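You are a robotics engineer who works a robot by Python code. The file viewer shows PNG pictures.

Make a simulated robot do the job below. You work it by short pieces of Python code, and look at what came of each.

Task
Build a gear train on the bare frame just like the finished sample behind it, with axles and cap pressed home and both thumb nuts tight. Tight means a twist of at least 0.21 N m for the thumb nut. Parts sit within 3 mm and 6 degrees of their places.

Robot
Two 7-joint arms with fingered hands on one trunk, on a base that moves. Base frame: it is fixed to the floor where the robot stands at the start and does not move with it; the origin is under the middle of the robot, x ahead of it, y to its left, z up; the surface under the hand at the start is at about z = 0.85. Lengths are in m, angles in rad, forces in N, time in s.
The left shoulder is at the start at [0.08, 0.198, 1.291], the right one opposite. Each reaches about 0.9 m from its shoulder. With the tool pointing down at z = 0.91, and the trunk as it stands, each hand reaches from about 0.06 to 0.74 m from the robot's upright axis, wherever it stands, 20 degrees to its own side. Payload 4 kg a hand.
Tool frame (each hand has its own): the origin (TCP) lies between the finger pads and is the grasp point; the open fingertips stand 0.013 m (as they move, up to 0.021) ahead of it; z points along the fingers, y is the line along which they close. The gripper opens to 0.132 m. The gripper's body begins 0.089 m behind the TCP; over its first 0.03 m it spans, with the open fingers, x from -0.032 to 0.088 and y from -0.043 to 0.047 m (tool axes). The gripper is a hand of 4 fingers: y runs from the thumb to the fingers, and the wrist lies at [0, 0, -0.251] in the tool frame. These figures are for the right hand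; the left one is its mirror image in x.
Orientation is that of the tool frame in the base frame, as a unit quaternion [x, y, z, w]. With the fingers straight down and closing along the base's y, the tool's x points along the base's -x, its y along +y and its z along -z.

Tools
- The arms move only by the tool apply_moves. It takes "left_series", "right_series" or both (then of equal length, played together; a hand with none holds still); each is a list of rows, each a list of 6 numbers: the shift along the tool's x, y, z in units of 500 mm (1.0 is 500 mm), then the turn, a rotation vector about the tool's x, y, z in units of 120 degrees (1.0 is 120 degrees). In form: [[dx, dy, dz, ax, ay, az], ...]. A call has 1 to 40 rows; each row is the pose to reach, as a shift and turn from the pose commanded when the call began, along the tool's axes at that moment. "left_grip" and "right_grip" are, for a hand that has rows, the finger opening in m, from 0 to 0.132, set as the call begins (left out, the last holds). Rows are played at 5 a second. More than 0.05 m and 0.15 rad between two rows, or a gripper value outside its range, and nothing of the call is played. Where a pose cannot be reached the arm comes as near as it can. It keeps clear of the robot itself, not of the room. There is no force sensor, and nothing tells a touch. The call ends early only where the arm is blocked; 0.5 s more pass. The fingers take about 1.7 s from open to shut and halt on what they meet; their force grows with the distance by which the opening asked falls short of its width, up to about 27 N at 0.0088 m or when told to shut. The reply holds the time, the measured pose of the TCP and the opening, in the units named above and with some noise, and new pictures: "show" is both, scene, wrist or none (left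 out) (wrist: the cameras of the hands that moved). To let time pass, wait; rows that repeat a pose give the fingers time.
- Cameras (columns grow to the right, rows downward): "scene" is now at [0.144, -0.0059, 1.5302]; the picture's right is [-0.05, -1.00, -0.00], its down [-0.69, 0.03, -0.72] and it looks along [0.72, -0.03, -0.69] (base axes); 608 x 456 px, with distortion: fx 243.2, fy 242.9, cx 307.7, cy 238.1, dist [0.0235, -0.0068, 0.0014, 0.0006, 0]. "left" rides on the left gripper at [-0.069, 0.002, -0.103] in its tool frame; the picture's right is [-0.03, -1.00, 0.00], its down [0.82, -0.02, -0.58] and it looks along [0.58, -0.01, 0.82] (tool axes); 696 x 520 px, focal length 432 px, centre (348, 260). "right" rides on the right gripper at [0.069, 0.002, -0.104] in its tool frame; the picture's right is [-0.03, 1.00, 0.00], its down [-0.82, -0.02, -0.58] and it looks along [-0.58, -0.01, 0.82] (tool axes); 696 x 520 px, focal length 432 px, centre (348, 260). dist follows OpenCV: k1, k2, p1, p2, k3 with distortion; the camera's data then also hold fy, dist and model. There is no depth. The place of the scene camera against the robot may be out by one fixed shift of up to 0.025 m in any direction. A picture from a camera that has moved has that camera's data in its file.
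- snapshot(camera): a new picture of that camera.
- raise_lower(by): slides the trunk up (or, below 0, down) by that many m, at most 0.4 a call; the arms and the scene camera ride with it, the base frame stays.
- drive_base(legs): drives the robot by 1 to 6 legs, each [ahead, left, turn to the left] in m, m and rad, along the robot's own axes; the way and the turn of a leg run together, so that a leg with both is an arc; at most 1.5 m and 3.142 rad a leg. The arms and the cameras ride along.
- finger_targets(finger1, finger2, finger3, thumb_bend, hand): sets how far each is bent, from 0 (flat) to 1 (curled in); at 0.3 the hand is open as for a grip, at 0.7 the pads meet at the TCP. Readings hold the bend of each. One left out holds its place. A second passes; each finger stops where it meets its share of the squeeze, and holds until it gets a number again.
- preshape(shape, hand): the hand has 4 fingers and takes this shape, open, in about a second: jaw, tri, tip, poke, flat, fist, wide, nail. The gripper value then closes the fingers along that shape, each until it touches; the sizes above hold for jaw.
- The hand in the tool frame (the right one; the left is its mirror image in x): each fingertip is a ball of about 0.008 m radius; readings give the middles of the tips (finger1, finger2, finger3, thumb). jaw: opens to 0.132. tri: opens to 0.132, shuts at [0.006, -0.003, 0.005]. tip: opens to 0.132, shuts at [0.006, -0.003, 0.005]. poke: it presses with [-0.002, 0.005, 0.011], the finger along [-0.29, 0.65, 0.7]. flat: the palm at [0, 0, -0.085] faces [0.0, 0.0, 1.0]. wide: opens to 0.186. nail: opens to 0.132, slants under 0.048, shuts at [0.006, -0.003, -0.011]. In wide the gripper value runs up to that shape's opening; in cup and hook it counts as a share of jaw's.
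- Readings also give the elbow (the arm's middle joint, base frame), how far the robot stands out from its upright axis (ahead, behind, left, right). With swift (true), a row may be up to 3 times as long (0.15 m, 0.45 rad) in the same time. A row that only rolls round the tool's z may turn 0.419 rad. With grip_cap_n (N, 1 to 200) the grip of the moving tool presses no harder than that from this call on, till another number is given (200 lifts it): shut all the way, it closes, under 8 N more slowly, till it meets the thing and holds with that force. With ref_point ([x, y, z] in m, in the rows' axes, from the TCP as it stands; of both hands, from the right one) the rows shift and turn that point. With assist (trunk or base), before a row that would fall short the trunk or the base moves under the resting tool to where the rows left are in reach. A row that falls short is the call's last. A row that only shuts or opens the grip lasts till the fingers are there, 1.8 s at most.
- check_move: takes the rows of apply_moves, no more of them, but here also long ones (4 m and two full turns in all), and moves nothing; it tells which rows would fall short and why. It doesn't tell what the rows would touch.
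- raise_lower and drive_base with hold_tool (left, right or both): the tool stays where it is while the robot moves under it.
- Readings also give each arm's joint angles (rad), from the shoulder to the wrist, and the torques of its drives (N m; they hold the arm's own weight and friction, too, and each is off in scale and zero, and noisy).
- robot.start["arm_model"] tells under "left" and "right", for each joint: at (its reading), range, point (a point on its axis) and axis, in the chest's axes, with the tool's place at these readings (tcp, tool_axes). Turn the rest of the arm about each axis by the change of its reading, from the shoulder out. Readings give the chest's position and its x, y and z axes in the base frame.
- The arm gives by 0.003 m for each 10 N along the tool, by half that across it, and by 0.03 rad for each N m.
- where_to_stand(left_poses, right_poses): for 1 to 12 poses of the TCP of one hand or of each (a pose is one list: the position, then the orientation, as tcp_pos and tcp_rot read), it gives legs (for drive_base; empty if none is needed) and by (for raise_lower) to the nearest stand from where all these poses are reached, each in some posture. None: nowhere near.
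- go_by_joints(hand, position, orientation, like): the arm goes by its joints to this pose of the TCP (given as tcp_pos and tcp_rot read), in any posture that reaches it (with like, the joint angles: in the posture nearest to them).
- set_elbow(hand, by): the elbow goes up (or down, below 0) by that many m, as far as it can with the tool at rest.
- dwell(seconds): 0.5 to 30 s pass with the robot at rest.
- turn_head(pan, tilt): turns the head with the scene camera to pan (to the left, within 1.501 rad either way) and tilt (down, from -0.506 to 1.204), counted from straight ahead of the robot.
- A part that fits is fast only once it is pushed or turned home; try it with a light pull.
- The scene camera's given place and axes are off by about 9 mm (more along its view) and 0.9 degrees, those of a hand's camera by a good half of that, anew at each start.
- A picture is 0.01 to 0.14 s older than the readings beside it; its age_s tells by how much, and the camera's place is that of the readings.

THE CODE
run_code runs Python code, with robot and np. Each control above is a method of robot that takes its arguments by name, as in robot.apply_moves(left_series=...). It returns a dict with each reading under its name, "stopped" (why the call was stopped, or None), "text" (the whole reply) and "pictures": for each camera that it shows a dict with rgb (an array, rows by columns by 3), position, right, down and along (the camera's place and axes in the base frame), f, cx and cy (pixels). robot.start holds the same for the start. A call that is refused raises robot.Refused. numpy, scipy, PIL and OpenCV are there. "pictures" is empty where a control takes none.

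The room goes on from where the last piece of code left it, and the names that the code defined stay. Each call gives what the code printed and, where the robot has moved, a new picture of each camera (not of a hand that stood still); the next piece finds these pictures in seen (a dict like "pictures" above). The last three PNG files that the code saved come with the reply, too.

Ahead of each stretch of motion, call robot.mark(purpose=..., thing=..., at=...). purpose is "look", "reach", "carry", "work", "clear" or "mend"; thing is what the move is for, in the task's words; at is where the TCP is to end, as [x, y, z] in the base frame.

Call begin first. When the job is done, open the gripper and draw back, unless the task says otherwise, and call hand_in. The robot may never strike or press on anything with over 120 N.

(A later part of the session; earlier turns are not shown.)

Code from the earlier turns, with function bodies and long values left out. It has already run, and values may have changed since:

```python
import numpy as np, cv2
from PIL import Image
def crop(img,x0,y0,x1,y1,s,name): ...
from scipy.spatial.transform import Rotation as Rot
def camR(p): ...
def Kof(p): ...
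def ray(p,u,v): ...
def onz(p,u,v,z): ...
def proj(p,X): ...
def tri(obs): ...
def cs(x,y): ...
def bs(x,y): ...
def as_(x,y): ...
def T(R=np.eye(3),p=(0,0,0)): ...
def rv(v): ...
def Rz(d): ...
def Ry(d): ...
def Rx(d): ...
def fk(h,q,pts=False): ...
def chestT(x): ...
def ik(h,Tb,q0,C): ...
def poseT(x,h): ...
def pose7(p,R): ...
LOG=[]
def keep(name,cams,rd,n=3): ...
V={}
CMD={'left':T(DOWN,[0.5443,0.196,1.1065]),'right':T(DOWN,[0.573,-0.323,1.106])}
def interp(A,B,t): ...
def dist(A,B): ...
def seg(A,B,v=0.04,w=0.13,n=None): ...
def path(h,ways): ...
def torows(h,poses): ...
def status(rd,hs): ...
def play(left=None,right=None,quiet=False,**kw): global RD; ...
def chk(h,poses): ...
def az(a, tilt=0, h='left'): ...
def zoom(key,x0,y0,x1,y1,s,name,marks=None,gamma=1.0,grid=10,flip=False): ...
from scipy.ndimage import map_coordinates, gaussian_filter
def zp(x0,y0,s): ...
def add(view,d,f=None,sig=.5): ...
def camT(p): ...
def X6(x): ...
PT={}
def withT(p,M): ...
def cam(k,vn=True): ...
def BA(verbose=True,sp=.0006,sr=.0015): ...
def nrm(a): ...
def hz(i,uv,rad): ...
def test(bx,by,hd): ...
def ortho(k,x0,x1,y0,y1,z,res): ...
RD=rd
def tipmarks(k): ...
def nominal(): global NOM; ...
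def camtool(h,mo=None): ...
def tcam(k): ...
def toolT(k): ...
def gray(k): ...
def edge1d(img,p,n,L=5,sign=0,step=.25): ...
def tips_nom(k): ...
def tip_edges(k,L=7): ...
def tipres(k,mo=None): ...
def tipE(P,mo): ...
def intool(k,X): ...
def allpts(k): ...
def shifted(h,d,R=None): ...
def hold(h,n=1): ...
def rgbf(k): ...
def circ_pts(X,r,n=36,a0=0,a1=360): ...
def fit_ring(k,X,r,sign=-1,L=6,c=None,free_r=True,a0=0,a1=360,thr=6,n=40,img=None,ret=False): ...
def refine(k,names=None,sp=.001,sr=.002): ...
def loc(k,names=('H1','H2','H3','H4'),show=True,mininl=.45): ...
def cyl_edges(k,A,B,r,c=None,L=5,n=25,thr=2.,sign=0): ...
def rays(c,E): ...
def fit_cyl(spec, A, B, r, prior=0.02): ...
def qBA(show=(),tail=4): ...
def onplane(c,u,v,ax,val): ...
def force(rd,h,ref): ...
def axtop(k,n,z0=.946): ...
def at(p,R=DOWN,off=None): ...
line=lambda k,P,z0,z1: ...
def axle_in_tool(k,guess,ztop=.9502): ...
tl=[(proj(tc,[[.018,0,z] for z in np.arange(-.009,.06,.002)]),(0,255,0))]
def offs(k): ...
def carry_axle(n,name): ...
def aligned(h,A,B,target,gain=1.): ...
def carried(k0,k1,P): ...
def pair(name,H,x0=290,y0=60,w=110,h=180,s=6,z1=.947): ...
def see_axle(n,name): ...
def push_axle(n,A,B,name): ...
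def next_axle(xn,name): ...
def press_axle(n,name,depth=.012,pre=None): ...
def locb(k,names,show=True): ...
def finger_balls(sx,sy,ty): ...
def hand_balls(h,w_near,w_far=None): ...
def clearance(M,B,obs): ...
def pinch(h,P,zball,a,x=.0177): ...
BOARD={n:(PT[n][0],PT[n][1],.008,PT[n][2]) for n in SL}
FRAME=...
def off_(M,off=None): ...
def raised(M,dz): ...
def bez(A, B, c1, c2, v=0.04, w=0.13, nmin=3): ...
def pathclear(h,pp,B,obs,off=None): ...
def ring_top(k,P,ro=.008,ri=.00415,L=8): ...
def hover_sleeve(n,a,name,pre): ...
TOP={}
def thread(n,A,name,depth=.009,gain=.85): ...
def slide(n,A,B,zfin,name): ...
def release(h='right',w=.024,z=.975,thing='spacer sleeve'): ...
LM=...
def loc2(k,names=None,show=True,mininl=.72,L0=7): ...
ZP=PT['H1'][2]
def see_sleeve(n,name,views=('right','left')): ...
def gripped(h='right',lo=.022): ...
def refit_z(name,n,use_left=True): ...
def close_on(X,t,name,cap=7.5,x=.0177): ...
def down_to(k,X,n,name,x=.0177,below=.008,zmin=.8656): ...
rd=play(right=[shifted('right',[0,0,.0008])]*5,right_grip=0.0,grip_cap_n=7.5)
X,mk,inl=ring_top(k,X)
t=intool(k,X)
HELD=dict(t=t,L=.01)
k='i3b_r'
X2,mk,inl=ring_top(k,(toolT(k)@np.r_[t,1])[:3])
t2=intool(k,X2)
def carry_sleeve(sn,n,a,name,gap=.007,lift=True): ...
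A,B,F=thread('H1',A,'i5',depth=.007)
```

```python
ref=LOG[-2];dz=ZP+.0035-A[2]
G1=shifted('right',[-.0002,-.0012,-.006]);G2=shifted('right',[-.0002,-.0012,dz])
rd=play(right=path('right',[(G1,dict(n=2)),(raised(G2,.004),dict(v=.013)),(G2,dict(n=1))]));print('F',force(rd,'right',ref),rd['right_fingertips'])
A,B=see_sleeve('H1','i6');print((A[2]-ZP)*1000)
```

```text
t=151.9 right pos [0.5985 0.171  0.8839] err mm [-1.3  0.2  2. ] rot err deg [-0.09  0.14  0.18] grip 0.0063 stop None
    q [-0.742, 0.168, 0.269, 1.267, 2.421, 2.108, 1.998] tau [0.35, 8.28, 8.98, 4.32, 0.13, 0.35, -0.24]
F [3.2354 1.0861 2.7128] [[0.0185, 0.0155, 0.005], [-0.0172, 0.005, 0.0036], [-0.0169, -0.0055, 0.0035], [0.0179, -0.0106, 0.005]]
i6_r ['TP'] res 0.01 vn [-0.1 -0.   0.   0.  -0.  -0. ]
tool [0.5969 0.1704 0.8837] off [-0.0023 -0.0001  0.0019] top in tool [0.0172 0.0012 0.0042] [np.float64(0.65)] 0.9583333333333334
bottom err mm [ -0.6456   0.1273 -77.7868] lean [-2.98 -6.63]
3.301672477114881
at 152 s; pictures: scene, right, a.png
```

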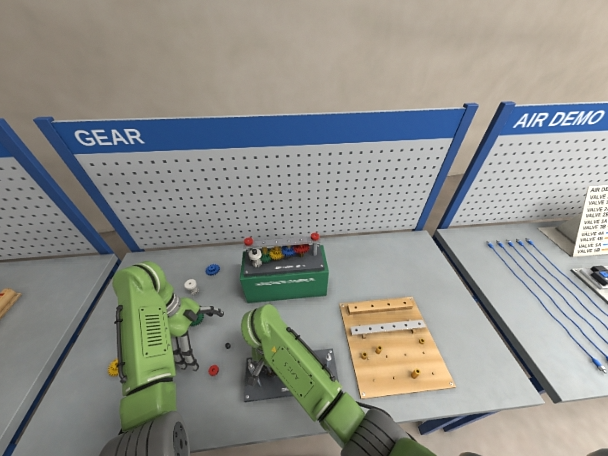

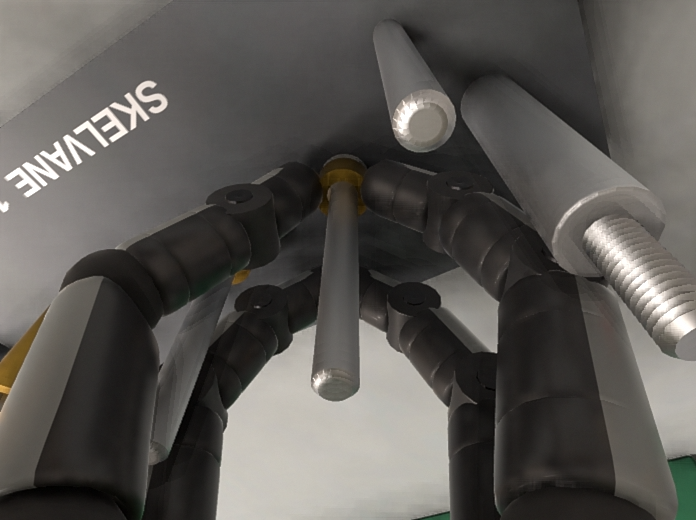

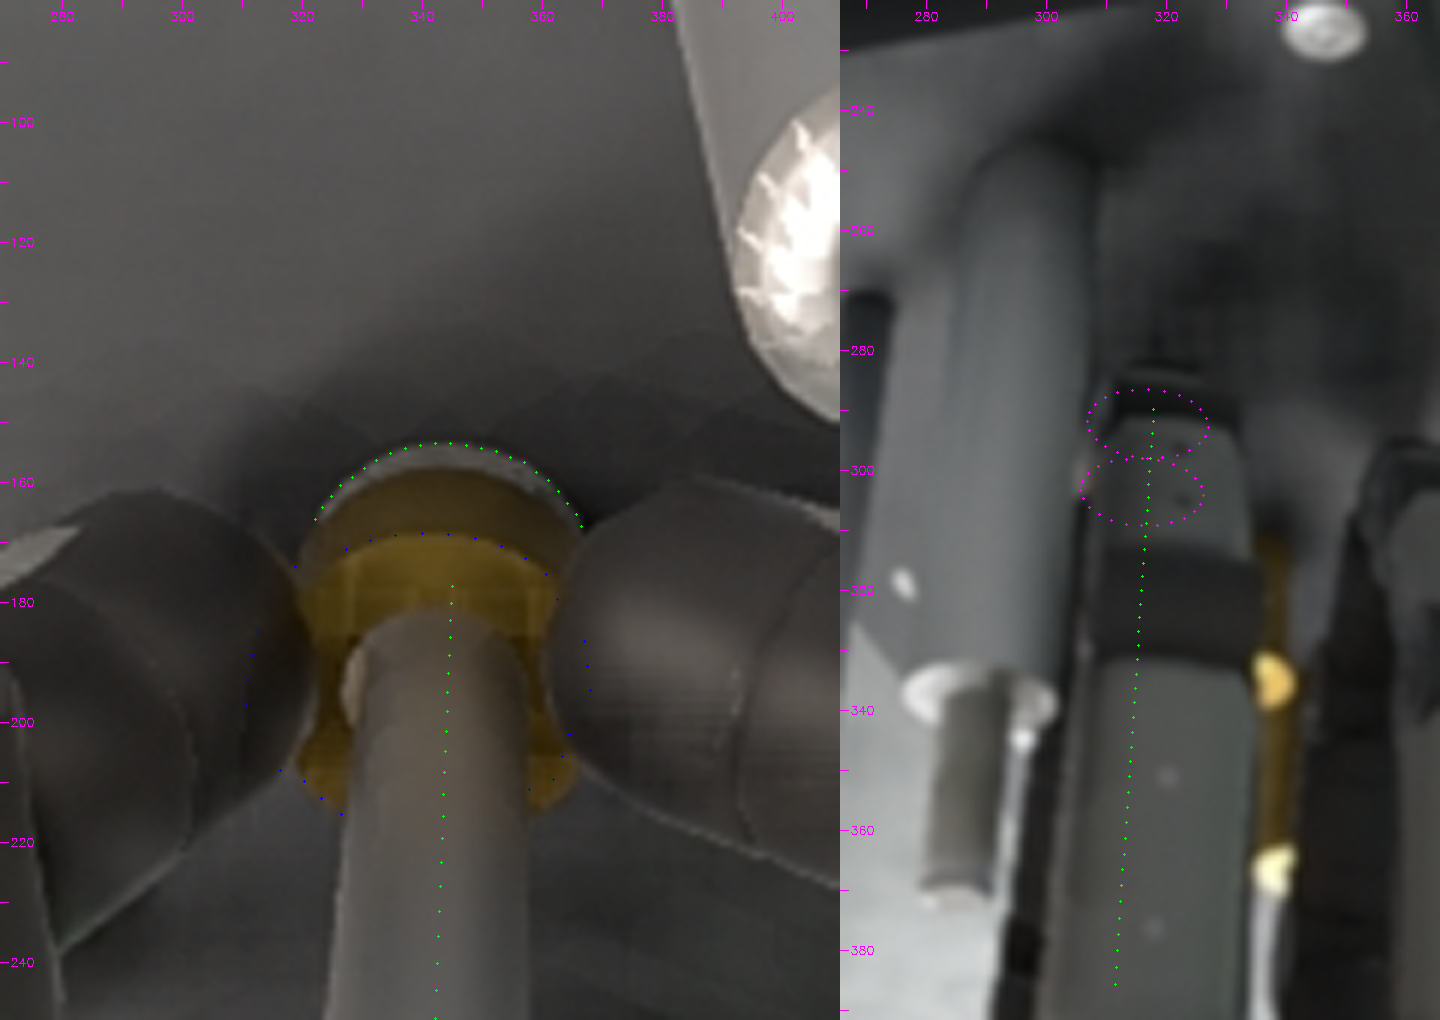

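```python
release(w=.023);FRAME['s1']=(*PT['H1'][:2],.008,.8765);LM.pop('H1')
c=cam('p5_l');f=zp(180,180,4)
for tp,bt in[((83,252),(104,193)),((699,143),(696,84))]:
    P=onz(c,*f(*tp),ZP);d=ray(c,*f(*bt));o=c['position'];s_=nrm((P-o)[:2])/nrm(d[:2]);print('corner',P,'bottom z',(o+s_*d)[2])
for n,zb in(('H1',.884),('H2',.894),('H3',.904),('H4',.914)):
    ob={k:v for k,v in FRAME.items() if k not in(n,'s'+n[1])};row=[]
    for a in range(-130,-29,10):
        M=T(az(a),np.r_[PT[n][:2],zb+.005]);c_=min(clearance(M,hand_balls('left',.045),ob),clearance(M,hand_balls('left',.056),ob));row.append(f'{a}:{c_[0]*1000:.0f}{c_[1]}')
    print(n,' '.join(row))
PKR=T(az(100,15,'right'),[.635,-.10,.985])
pp=bez(CMD['right'],PKR,[.02,-.1,.03],[0,.05,.02]);chk('right',pp);print(len(pp),pathclear('right',pp,hand_balls('right',.06),{**FRAME,**BOARD}))
print(poseT(RD,'left')[:3,3],CMD['left'][:3,3],np.mean([x['left_tcp_pos'] for x in LOG[-20:]],0),Rot.from_quat([x['left_tcp_rot'] for x in LOG[-20:]]).mean().as_quat())
print(np.mean([toolT(k)[:3,3] for k in('f1_l','g1_l','h4_l','i4_l','d4_l')],0))
```

```text
corner [0.5178 0.25   0.8662] bottom z 0.8518263328606563
corner [0.6288 0.2566 0.8662] bottom z 0.8523454315840717
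H1 -130:-4s2 -120:-3PIN -110:-9PIN -100:-9PIN -90:-3PIN -80:3PIN -70:9PIN -60:6s2 -50:0s2 -40:-5s2 -30:-11s2
H2 -130:-4s3 -120:2s3 -110:8s3 -100:14s3 -90:20s3 -80:18s3 -70:12s3 -60:6s3 -50:0s3 -40:-6s3 -30:-11s3
H3 -130:-4s4 -120:2s4 -110:8s4 -100:14s4 -90:20s4 -80:18s4 -70:12s4 -60:6s4 -50:0s4 -40:-6s4 -30:-11s4
H4 -130:0H3 -120:6PR -110:12PR -100:18PR -90:24H3 -80:22PR -70:16PR -60:10PR -50:4H3 -40:-2PR -30:-9PR
every row is in reach
right fingertips at the last pose, as now bent (base frame): [[0.617, -0.12, 0.978], [0.611, -0.086, 0.987], [0.648, -0.079, 0.987], [0.655, -0.113, 0.978]]
18 (0.0167, 'PLst', 0)
[0.6451 0.3589 0.9852] [0.6461 0.3578 0.9825] [0.6455 0.358  0.9854] [ 0.6169 -0.7758  0.082   0.104 ]
[0.6463 0.3581 0.9854]
at 154 s; pictures: scene, right
```

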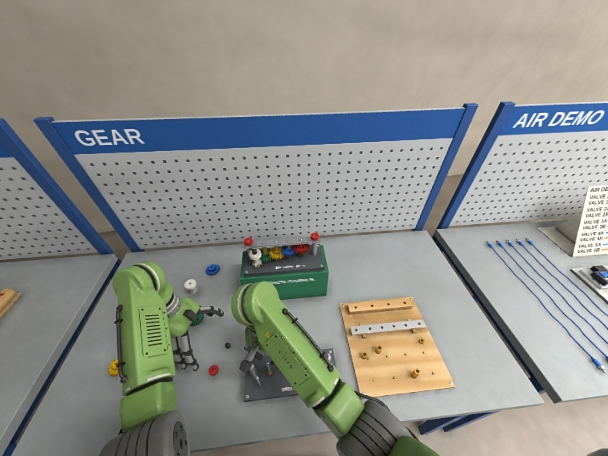

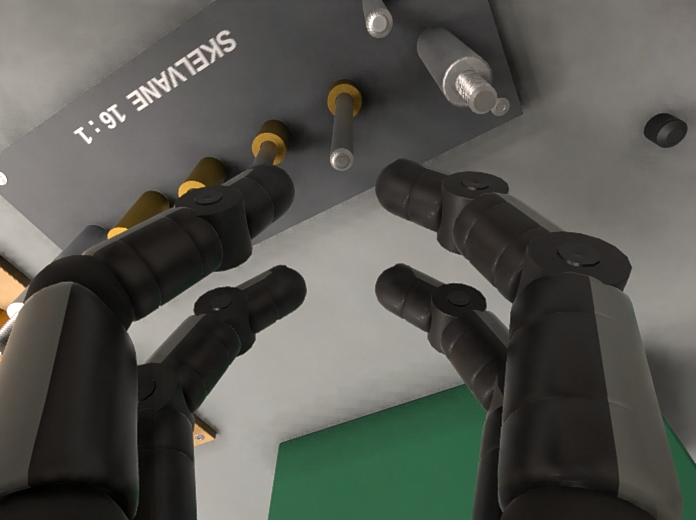

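```python
ZT=.852
CMD['left']=T(Rot.from_quat([0.6169,-0.7758,0.082,0.104]).as_matrix(),[.646,.358,.9853]);OFFL=np.zeros(3)
GG=np.array([.776,.46])
G=T(az(-66),np.r_[GG,.912])
robot.mark(purpose='reach',thing='green gear',at=[.776,.46,.866])
ppl=bez(CMD['left'],G,[.05,.04,0],[0,0,.04],nmin=11);chk('left',ppl)
rd=play(left=ppl,right=pp,left_grip=.066,right_grip=.10)
keep('j1',['left','right','scene'],rd,n=4)
zoom('j1_l',170,20,530,300,4,'a.png')
```

```text
every row is in reach
left fingertips at the last pose, as now bent (base frame): [[0.7, 0.446, 0.906], [0.714, 0.413, 0.906], [0.85, 0.473, 0.907], [0.835, 0.506, 0.907]]
t=158.8 left pos [0.7742 0.4595 0.9113] err mm [-1.8 -0.5 -0.7] rot err deg [-0.   -0.    0.08] grip 0.0661 stop None
    q [0.365, 0.511, 0.307, 0.763, 2.522, 1.92, -0.567] tau [0.25, 17.09, 13.4, 6.44, -0.1, -0.19, 0.02]
t=158.8 right pos [ 0.6324 -0.1014  0.9873] err mm [-2.6 -1.4  2.3] rot err deg [-0.01  0.17 -0.08] grip 0.0985 stop None
    q [0.101, -0.421, 1.134, 1.148, 2.436, 2.487, -1.164] tau [0.12, 7.0, 11.64, 5.17, 0.15, 0.12, -0.16]
at 159 s; pictures: scene, right, left, a.png
```

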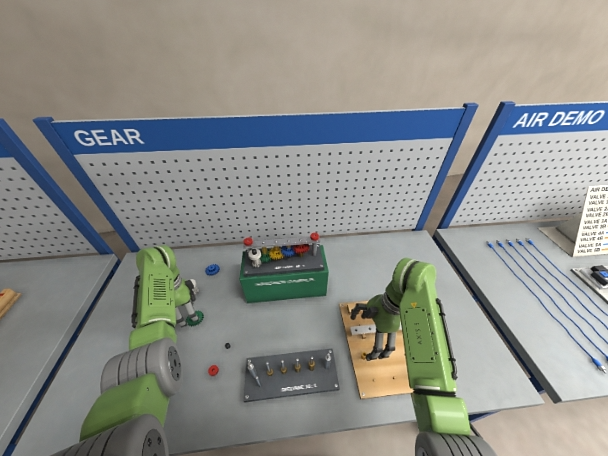

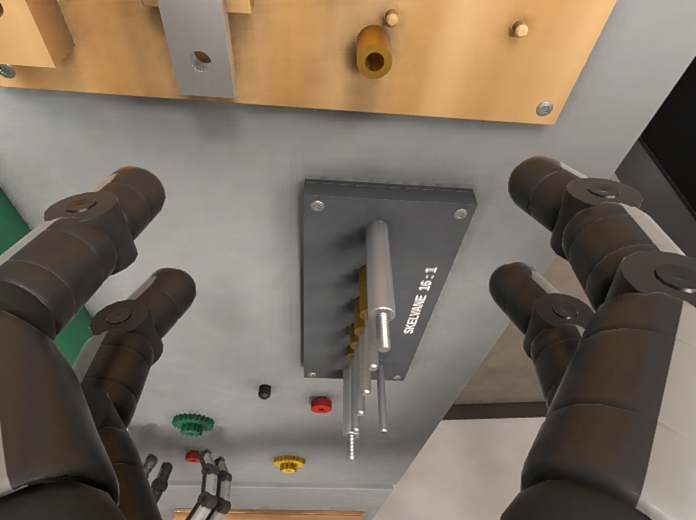

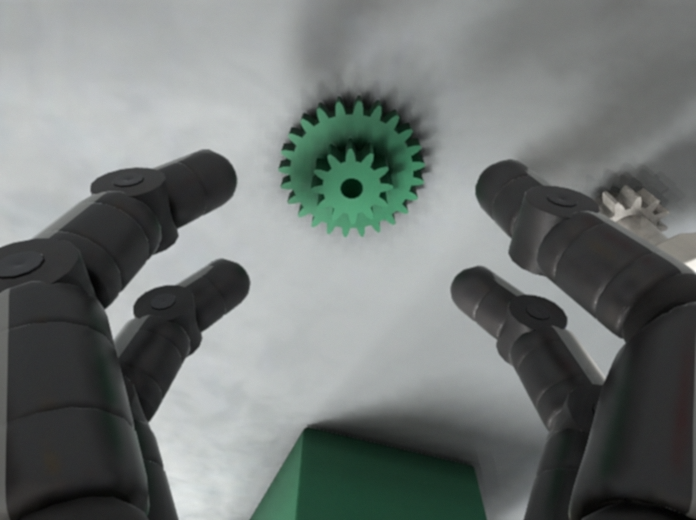

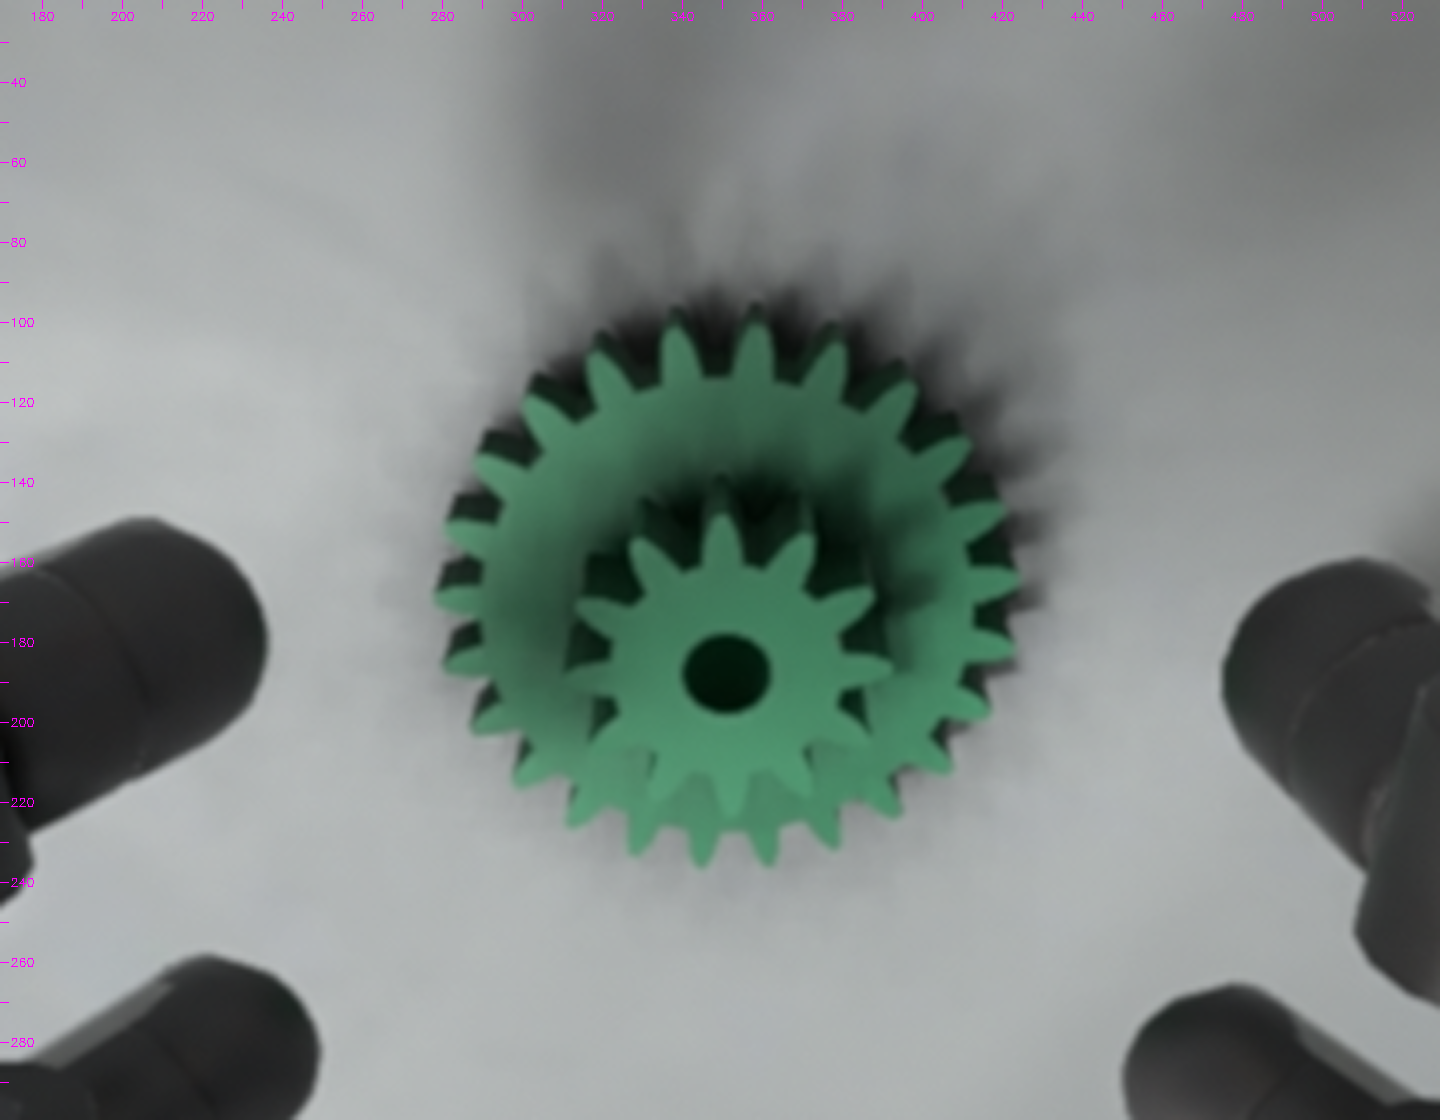

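```python
def rect(k,X,half=.036,res=.0001,c=None):
    c=c or cam(k);g=np.arange(-half,half,res);Yy,Xx=np.meshgrid(-g,-g)  # up = +x, left = +y
    uv=proj(c,np.stack([X[0]+Xx.ravel(),X[1]+Yy.ravel(),np.full(Xx.size,X[2])],1)).reshape(*Xx.shape,2).astype(np.float32)
    return cv2.remap(V[k]['rgb'],uv[...,0],uv[...,1],cv2.INTER_CUBIC)
def polar(k,X,r,n=720,c=None):
    c=c or cam(k);uv=proj(c,circ_pts(X,r,n));im=rgbf(k)
    return np.stack([map_coordinates(im[...,i],[uv[:,1],uv[:,0]],order=1,mode='nearest') for i in range(3)],1)
k='j1_l';X=onz(cam(k),351,188,ZT+.019);o=fit_ring(k,X,.0043,sign=1,L=5);print(o['X'],o['r'],o['inl']);XG=o['X']
def circ(im,r,col=(255,0,255),res=.0001,half=.036): cv2.circle(im,(int(half/res),int(half/res)),int(r/res),col,1)
a=rect(k,XG);b=rect(k,XG-[0,0,.0103])
for r in(.0043,.0107,.0159): circ(a,r)
for r in(.0243,.0295): circ(b,r)
Image.fromarray(np.hstack([a,b])).save('a.png')
for z,r in((.019,.0135),(.0087,.027)):
    p=polar(k,np.r_[XG[:2],ZT+z],r);s=p[:,1]-p[:,0];Fq=np.abs(np.fft.rfft(s));print(np.argsort(-Fq[6:40])[:3]+6)
zoom('j1_r',150,340,420,500,5,'b.png')
loc2('j1_r')
```

```text
[0.775  0.4588 0.871 ] 0.004012657816545773 1.0
[12 11 13]
[24 23 25]
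j1_r ['Ffr', 'Fbr'] res 0.14 vn [-0.2  0.5 -0.1 -0.6 -0.3  0.2]
at 159 s; pictures: a.png, b.png
```

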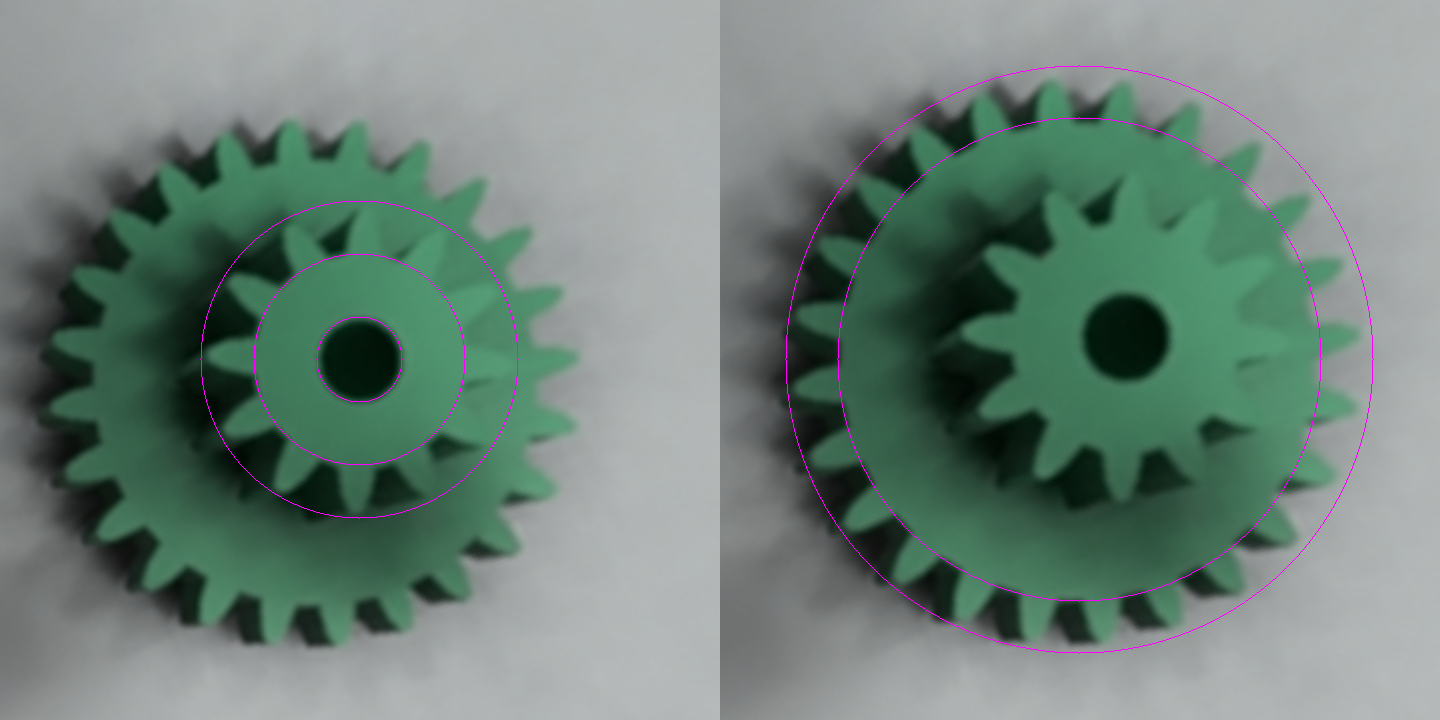

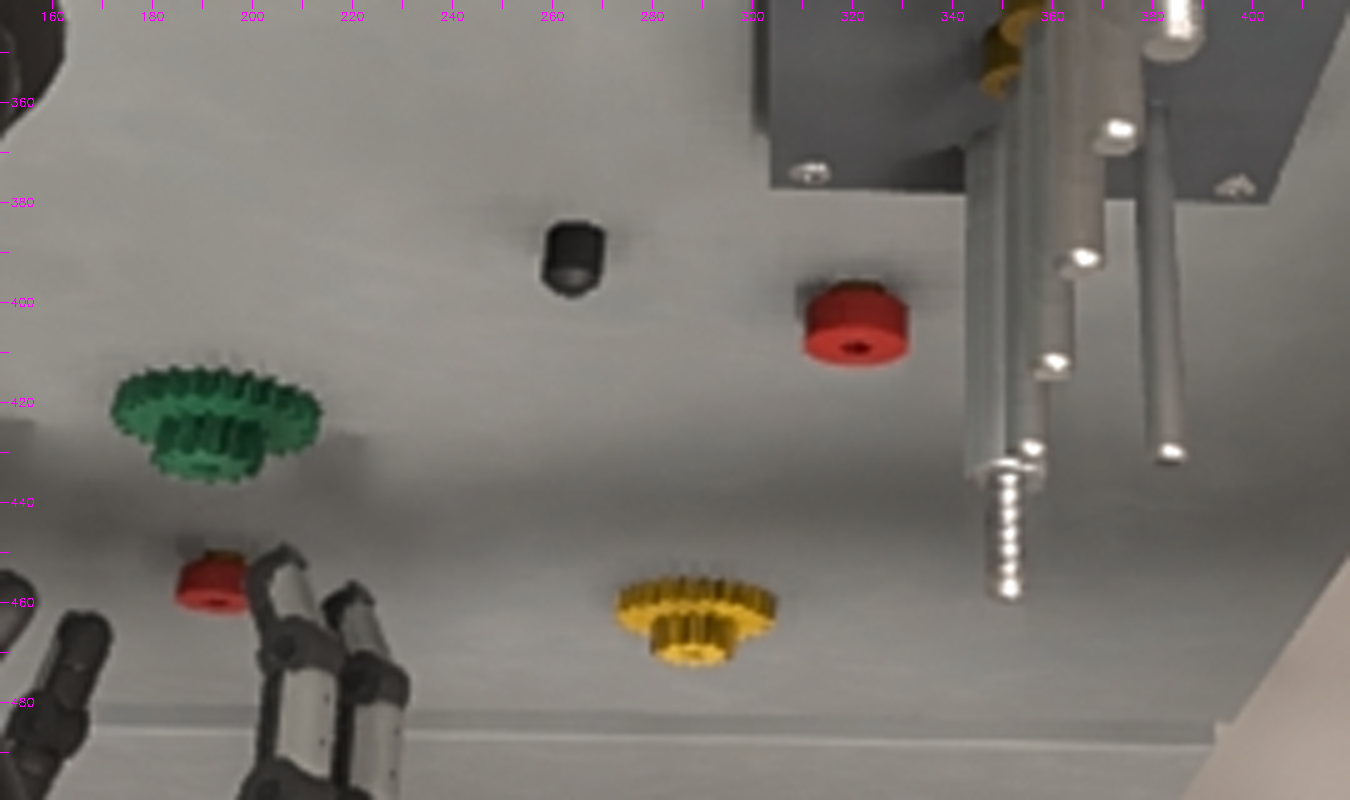

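```python
def chroma(p,col):
    col=np.array(col,float);d=col-col.mean();d/=nrm(d);return np.maximum((p-p.mean(-1,keepdims=True))@d,0)
COL={'green':(70,135,95),'yellow':(200,160,30),'blue':(40,80,170),'red':(170,35,35)}
def phase(k,X,N,rs,col,a0=None,span=360,c=None):
    n=720;a=np.arange(n)*360/n;s=np.mean([chroma(polar(k,X,r,n,c),COL[col]) if col in COL else polar(k,X,r,n,c).mean(1) for r in rs],0)
    s=s-gaussian_filter(s,n/N*.7,mode='wrap');w=np.ones(n) if a0 is None else np.clip((span/2-np.abs((a-a0+180)%360-180))/8,0,1)
    z=(s*w*np.exp(1j*N*np.radians(a))).sum()/w.sum();return (np.degrees(np.angle(z))/N)%(360/N),abs(z)
def gear_fit(k,X,col,L=8,name='a.png'):
    c=cam(k);o=fit_ring(k,X,.00405,sign=1,L=L,free_r=False,img=chroma(rgbf(k),COL[col]),thr=2);X=o['X']
    a0=np.degrees(np.arctan2(*(c['position']-X)[1::-1]));up=-toolT(k)[:3,2]
    W=X-[0,0,.0103];from scipy.optimize import minimize
    m=minimize(lambda d:-phase(k,W+np.r_[d/1000,0],24,(.0255,.0265,.0275),col)[1],[0,0],method='Nelder-Mead',options=dict(xatol=.02,initial_simplex=[[0,0],[.4,0],[0,.4]]))
    W=W+np.r_[m.x/1000,0];pw,sw=phase(k,W,24,(.0255,.0265),col);pp_,sp_=phase(k,X,12,(.012,.013,.014),col,a0,200)
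    im=rect(k,X);im2=rect(k,W)
    for i in range(12): t=np.radians(pp_+30*i);cv2.circle(im,(int(360-140*np.sin(t)),int(360-140*np.cos(t))),2,(255,0,255),-1)
    for i in range(24): t=np.radians(pw+15*i);cv2.circle(im2,(int(360-270*np.sin(t)),int(360-270*np.cos(t))),2,(255,0,255),-1)
    circ(im,.00405);circ(im2,.0284)
    if name: Image.fromarray(np.hstack([im,im2])).save(name)
    print(col,'bore',X,'inl',o['inl'],'wheel offset mm',np.round(m.x,2),'wheel phase %.1f (%.1f) pinion phase %.1f (%.1f)'%(pw,sw,pp_,sp_),'in tool',intool(k,X))
    return dict(X=X,W=W,pw=pw,pp=pp_,t=intool(k,X))
g=gear_fit('j1_l',XG,'green')
def tool_now(k):
    h=V[k]['cam'];M=toolT(k);M[:3,3]=M[:3,3]*.6+np.array(V[k]['rd'][h+'_tcp_pos'])*.4;return M
def gear_down(k,g,col,name,z=None):
    z=z or ZT+.0138;d=-toolT(k)[:3,:3]@[0,0,0]+(g['X']-toolT(k)[:3,3]);d[2]=z-tool_now(k)[2,3];print('move',d);assert nrm(d[:2])<.015
    ref=RD;play(left=path('left',[(shifted('left',[d[0],d[1],d[2]+.018]),dict(v=.018)),(shifted('left',d+[0,0,.004]),dict(n=1)),(shifted('left',d),dict(n=1))]));print('F',force(RD,'left',ref),RD['left_fingertips'])
    keep(name,['left','right'],RD);return gear_fit(name+'_l',g['X'],col)
g=gear_down('j1_l',g,'green','j2')
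print(tool_now('j2_l')[:3,3])
zoom('j2_r',130,370,270,490,8,'b.png')
```

```text
green bore [0.7749 0.4588 0.871 ] inl 1.0 wheel offset mm [-0.2   0.44] wheel phase 5.4 (9.4) pinion phase 27.9 (6.3) in tool [0.0009 0.0003 0.0413]
move [ 0.0002 -0.001  -0.0461]
t=160.0 left pos [0.7756 0.4591 0.866 ] err mm [-0.6  0.1  0.1] rot err deg [-0.1   0.06  0.08] grip 0.0661 stop None
    q [0.365, 0.621, 0.147, 0.646, 2.628, 1.693, -0.461] tau [0.5, 16.93, 12.71, 6.68, -0.02, -0.18, 0.04]
F [-0.2985 -0.4225  1.0027] [[-0.0182, 0.0408, 0.005], [0.0165, 0.0409, 0.0047], [0.018, -0.0413, 0.0047], [-0.0183, -0.0405, 0.0048]]
green bore [0.7751 0.4597 0.871 ] inl 1.0 wheel offset mm [-0.28  0.55] wheel phase 5.4 (8.2) pinion phase 27.8 (5.2) in tool [ 0.0005  0.0007 -0.0051]
[0.7756 0.4599 0.866 ]
at 160 s; pictures: scene, left, a.png, b.png
```

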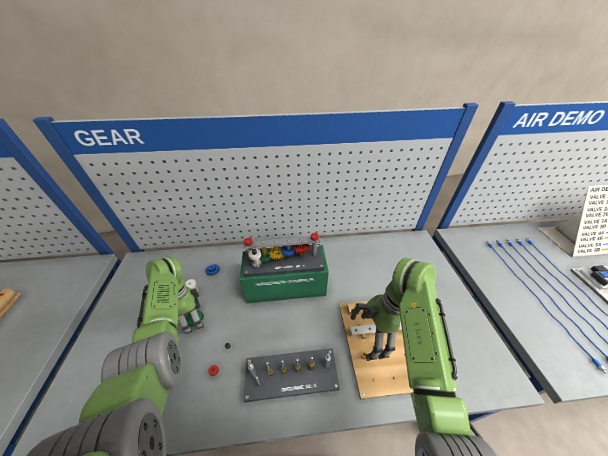

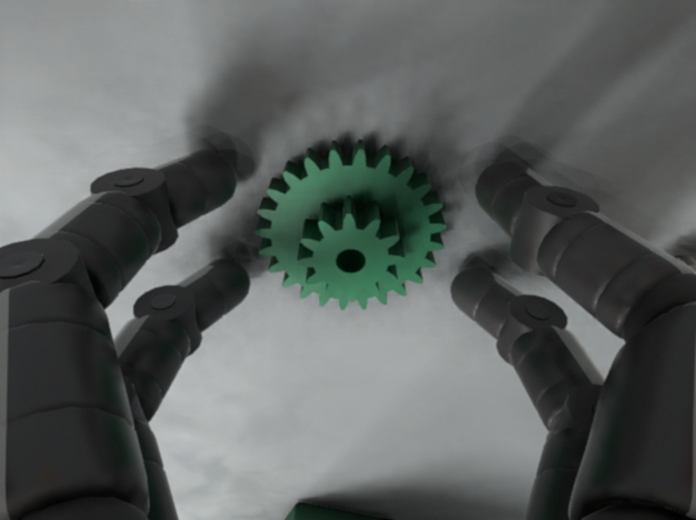

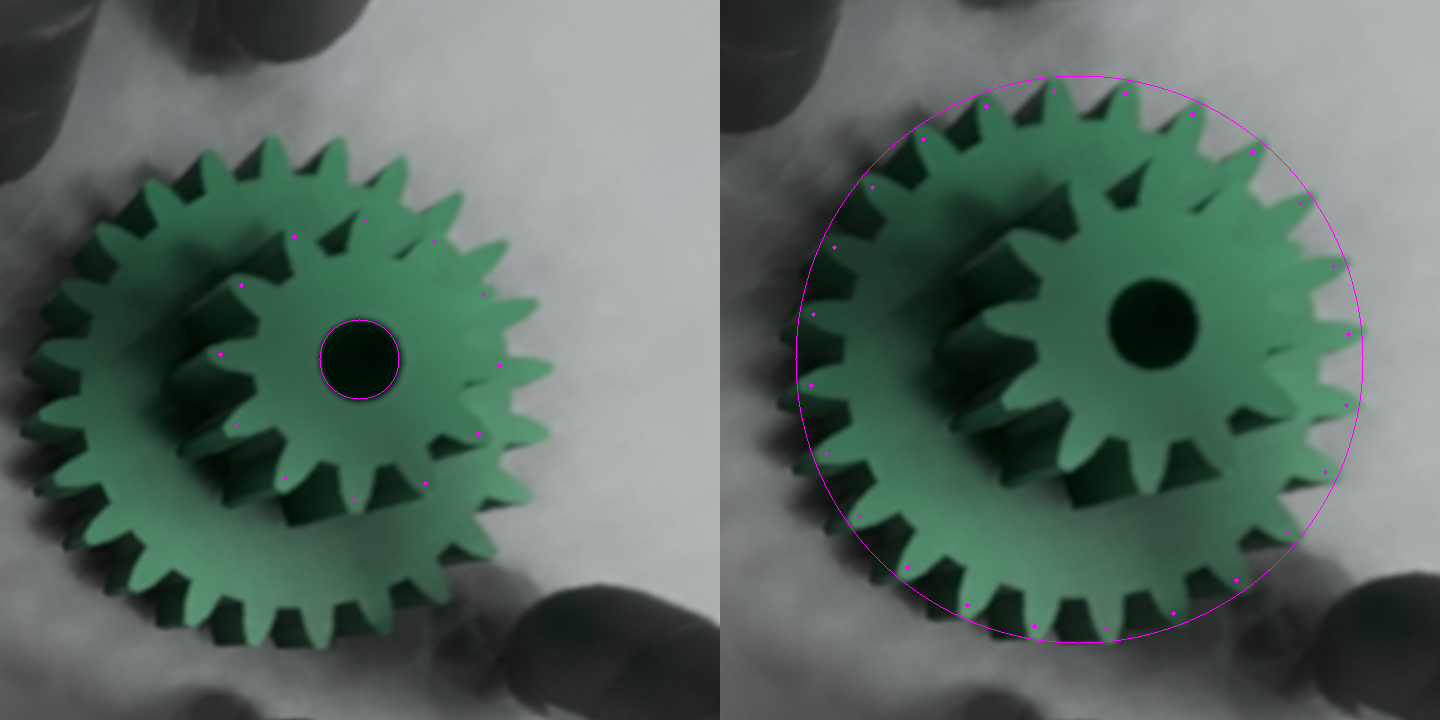

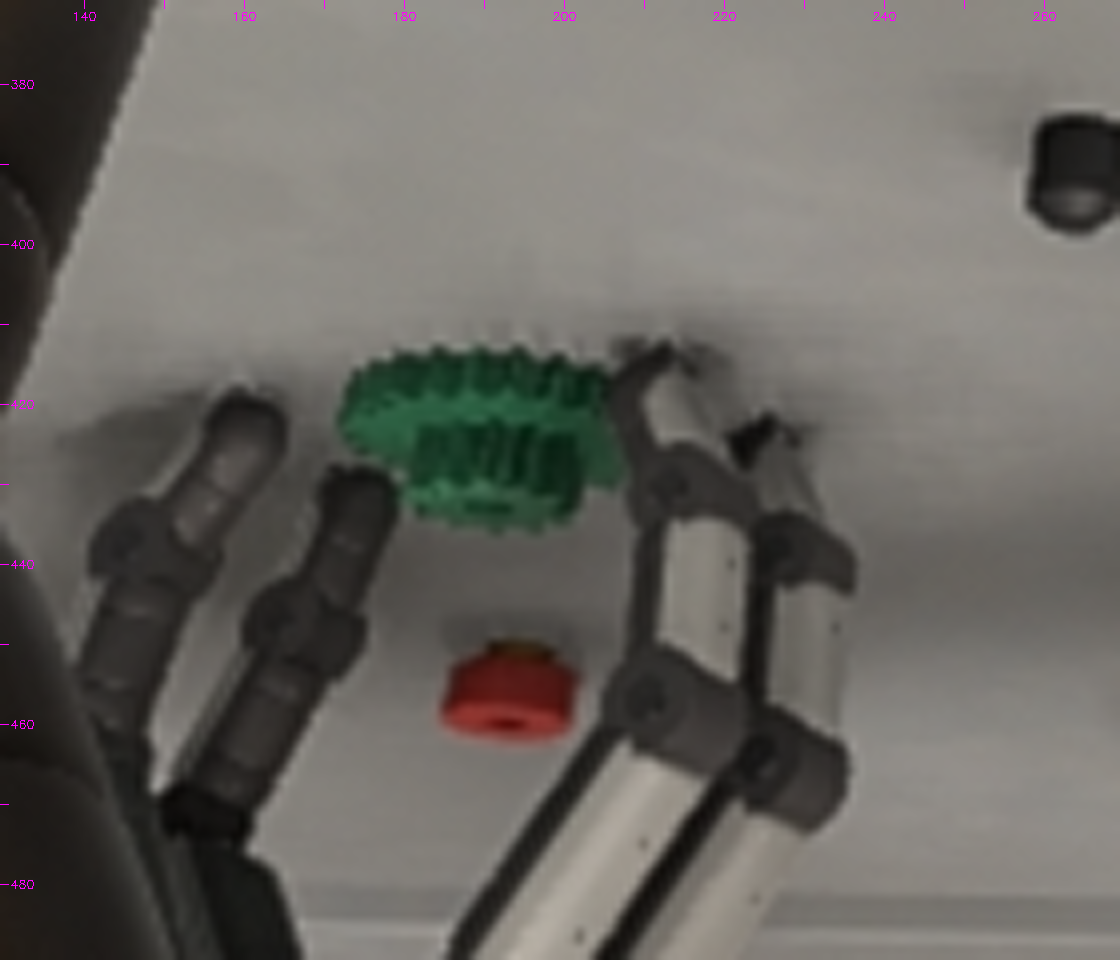

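```python
def gear_grip(g,col,name,press=.0018,cap=10):
    ref=RD;rd=play(left=[shifted('left',[0,0,-press])]*5,left_grip=0.0,grip_cap_n=cap);print('F',force(rd,'left',ref),rd['left_fingertips'])
    keep(name,['left'],RD);return gear_fit(name+'_l',g['X'],col)
g=gear_grip(g,'green','j3')
robot.mark(purpose='carry',thing='green gear',at=[PT['H1'][0],PT['H1'][1],.89])
rd=play(left=path('left',[(shifted('left',[0,0,.006]),dict(n=1)),(shifted('left',[0,0,.02]),dict(n=2))]));print(rd['left_fingertips'])
keep('j4',['left','right'],RD);g2=gear_fit('j4_l',(toolT('j4_l')@np.r_[g['t'],1])[:3],'green')
zoom('j4_r',130,370,270,490,8,'b.png')
```

```text
t=161.5 left pos [0.7761 0.4588 0.8658] err mm [-0.1 -0.2  1.7] rot err deg [-0.   -0.    0.08] grip 0.0414 stop None
    q [0.363, 0.627, 0.143, 0.642, 2.632, 1.689, -0.457] tau [-0.01, 16.12, 11.66, 5.64, -0.25, -0.21, -0.02]
F [-0.5462  0.4503  2.4708] [[-0.0172, 0.0302, 0.0055], [0.0181, 0.0296, 0.0049], [0.018, -0.028, 0.0051], [-0.018, -0.0268, 0.0046]]
green bore [0.7748 0.4596 0.871 ] inl 1.0 wheel offset mm [-0.34  0.61] wheel phase 3.3 (6.1) pinion phase 25.9 (5.0) in tool [-0.0001  0.0013 -0.0053]
t=162.6 left pos [0.7752 0.4587 0.8855] err mm [-1.  -0.3  1.4] rot err deg [-0.06 -0.1   0.08] grip 0.0335 stop None
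    q [0.363, 0.562, 0.22, 0.709, 2.583, 1.794, -0.504] tau [0.03, 17.2, 12.87, 6.54, -0.15, -0.18, 0.02]
[[-0.0177, 0.0248, 0.0051], [0.0179, 0.0228, 0.0045], [0.018, -0.0253, 0.005], [-0.0188, -0.0197, 0.0041]]
green bore [0.7748 0.4617 0.8908] inl 1.0 wheel offset mm [-0.49  0.54] wheel phase 5.8 (4.0) pinion phase 28.5 (5.8) in tool [-0.0034 -0.0003 -0.0053]
at 163 s; pictures: scene, left, a.png, b.png
```

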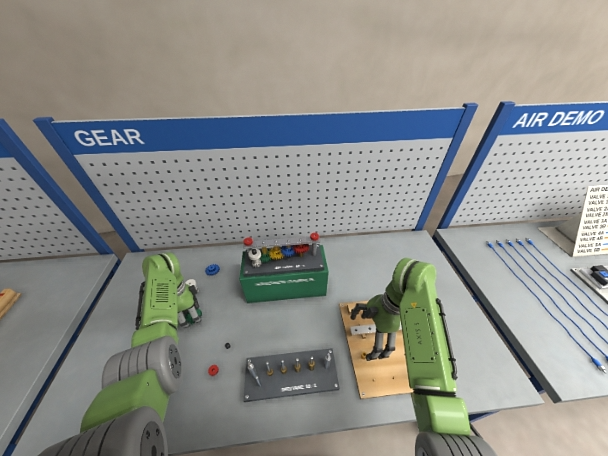

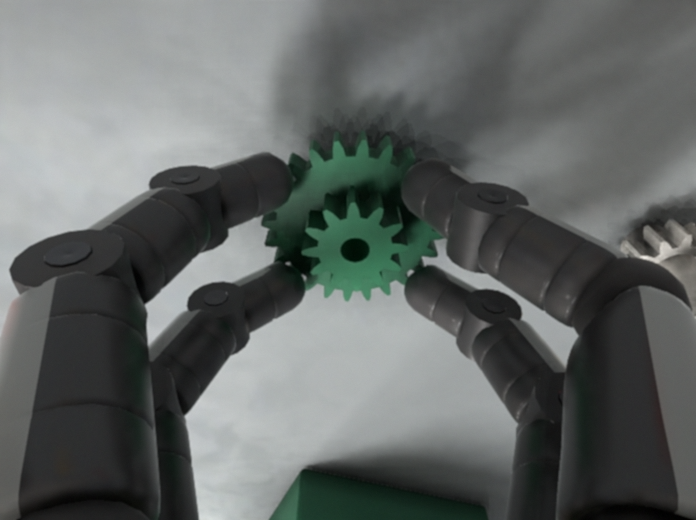

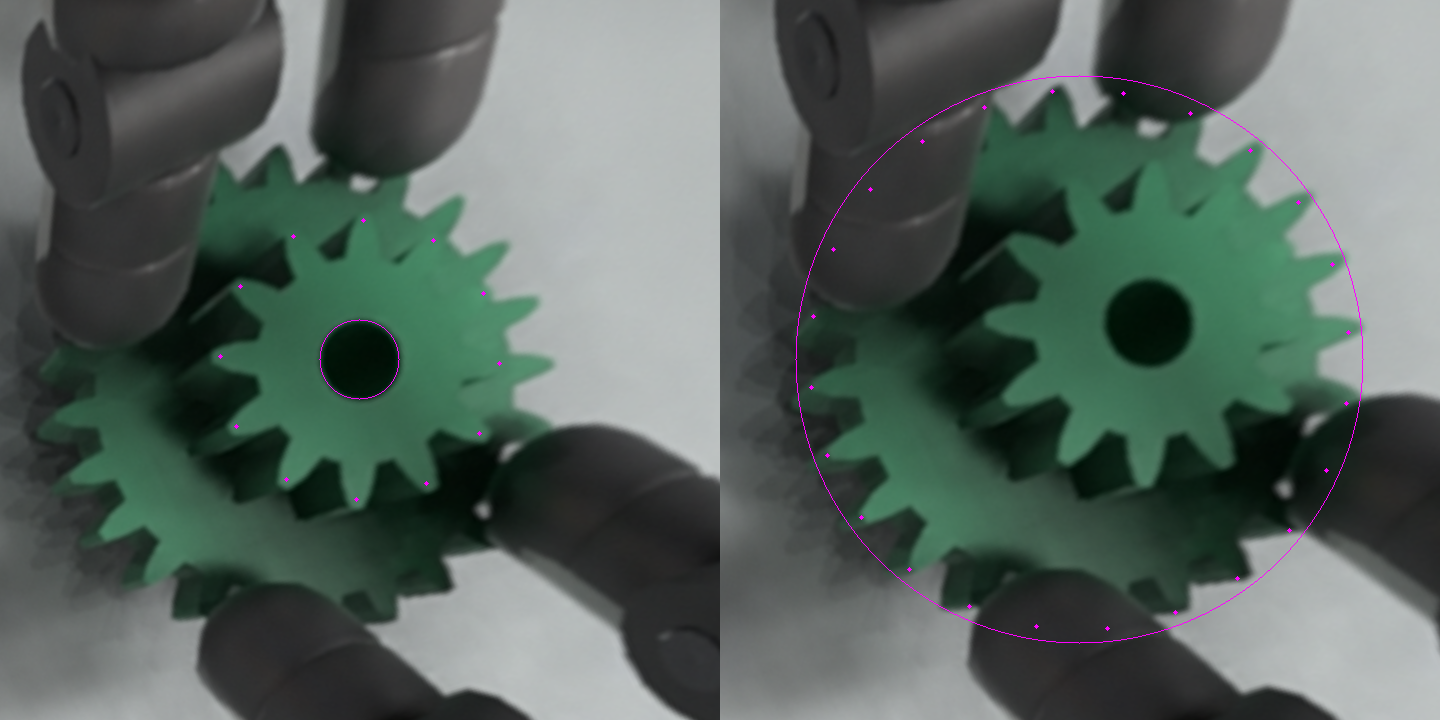

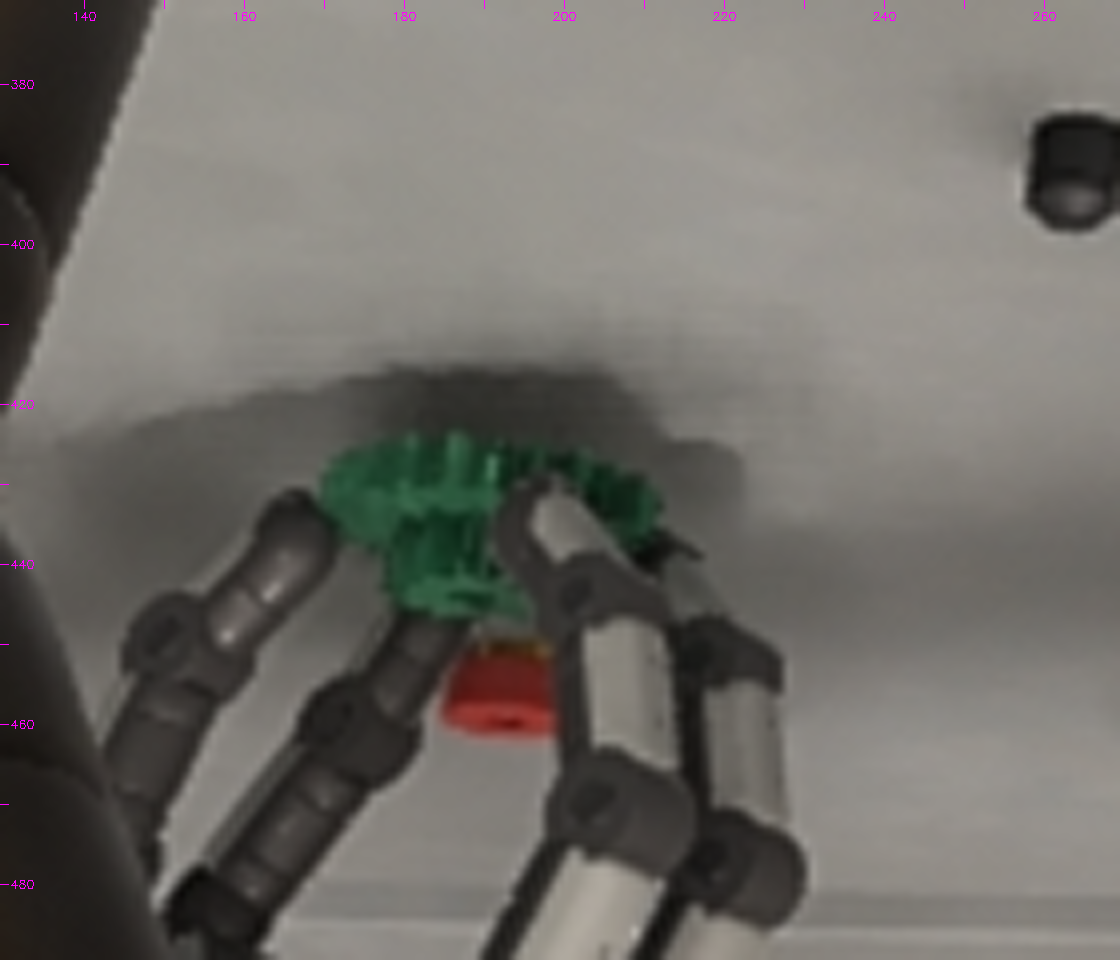

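```python
robot.mark(purpose='mend',thing='green gear',at=[.787,.447,.874])
ref=RD
rd=play(left=path('left',[(shifted('left',[0,0,-.0155]),dict(n=3))]));print(force(rd,'left',ref),rd['left_fingertips'])
G=off_(pinch('left',[.775,.4596],.8735,-50),np.array([-.001,-.0002,.001]))
rd=play(left=hold('left',1)+path('left',[(shifted('left',[0,0,.009]),dict(n=1)),(G,dict(n=3))]),left_grip=.05)
keep('j5',['left'],RD);g=gear_fit('j5_l',np.r_[.775,.4596,ZT+.019],'green',L=12)
```

```text
t=163.5 left pos [0.7755 0.4596 0.8685] err mm [-0.7  0.6 -0.1] rot err deg [-0.   -0.    0.08] grip 0.0335 stop None
    q [0.363, 0.606, 0.164, 0.663, 2.618, 1.716, -0.468] tau [-0.32, 16.42, 11.75, 5.68, -0.02, -0.35, 0.1]
[-1.4932  0.1155  3.4229] [[-0.0177, 0.0248, 0.0051], [0.0179, 0.0228, 0.0045], [0.018, -0.0253, 0.005], [-0.0188, -0.0197, 0.0041]]
t=165.5 left pos [0.7858 0.4448 0.8767] err mm [-1.6 -1.4 -0.8] rot err deg [-0.05 -0.1  -0.16] grip 0.051 stop None
    q [0.333, 0.634, 0.148, 0.665, 2.608, 1.738, -0.171] tau [-0.72, 18.0, 12.41, 5.84, -0.07, -0.3, 0.09]
green bore [0.7762 0.4596 0.871 ] inl 1.0 wheel offset mm [-0.38  0.38] wheel phase 5.5 (6.6) pinion phase 28.2 (4.5) in tool [-0.0175 -0.0007  0.0068]
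at 166 s; pictures: scene, left, a.png
```

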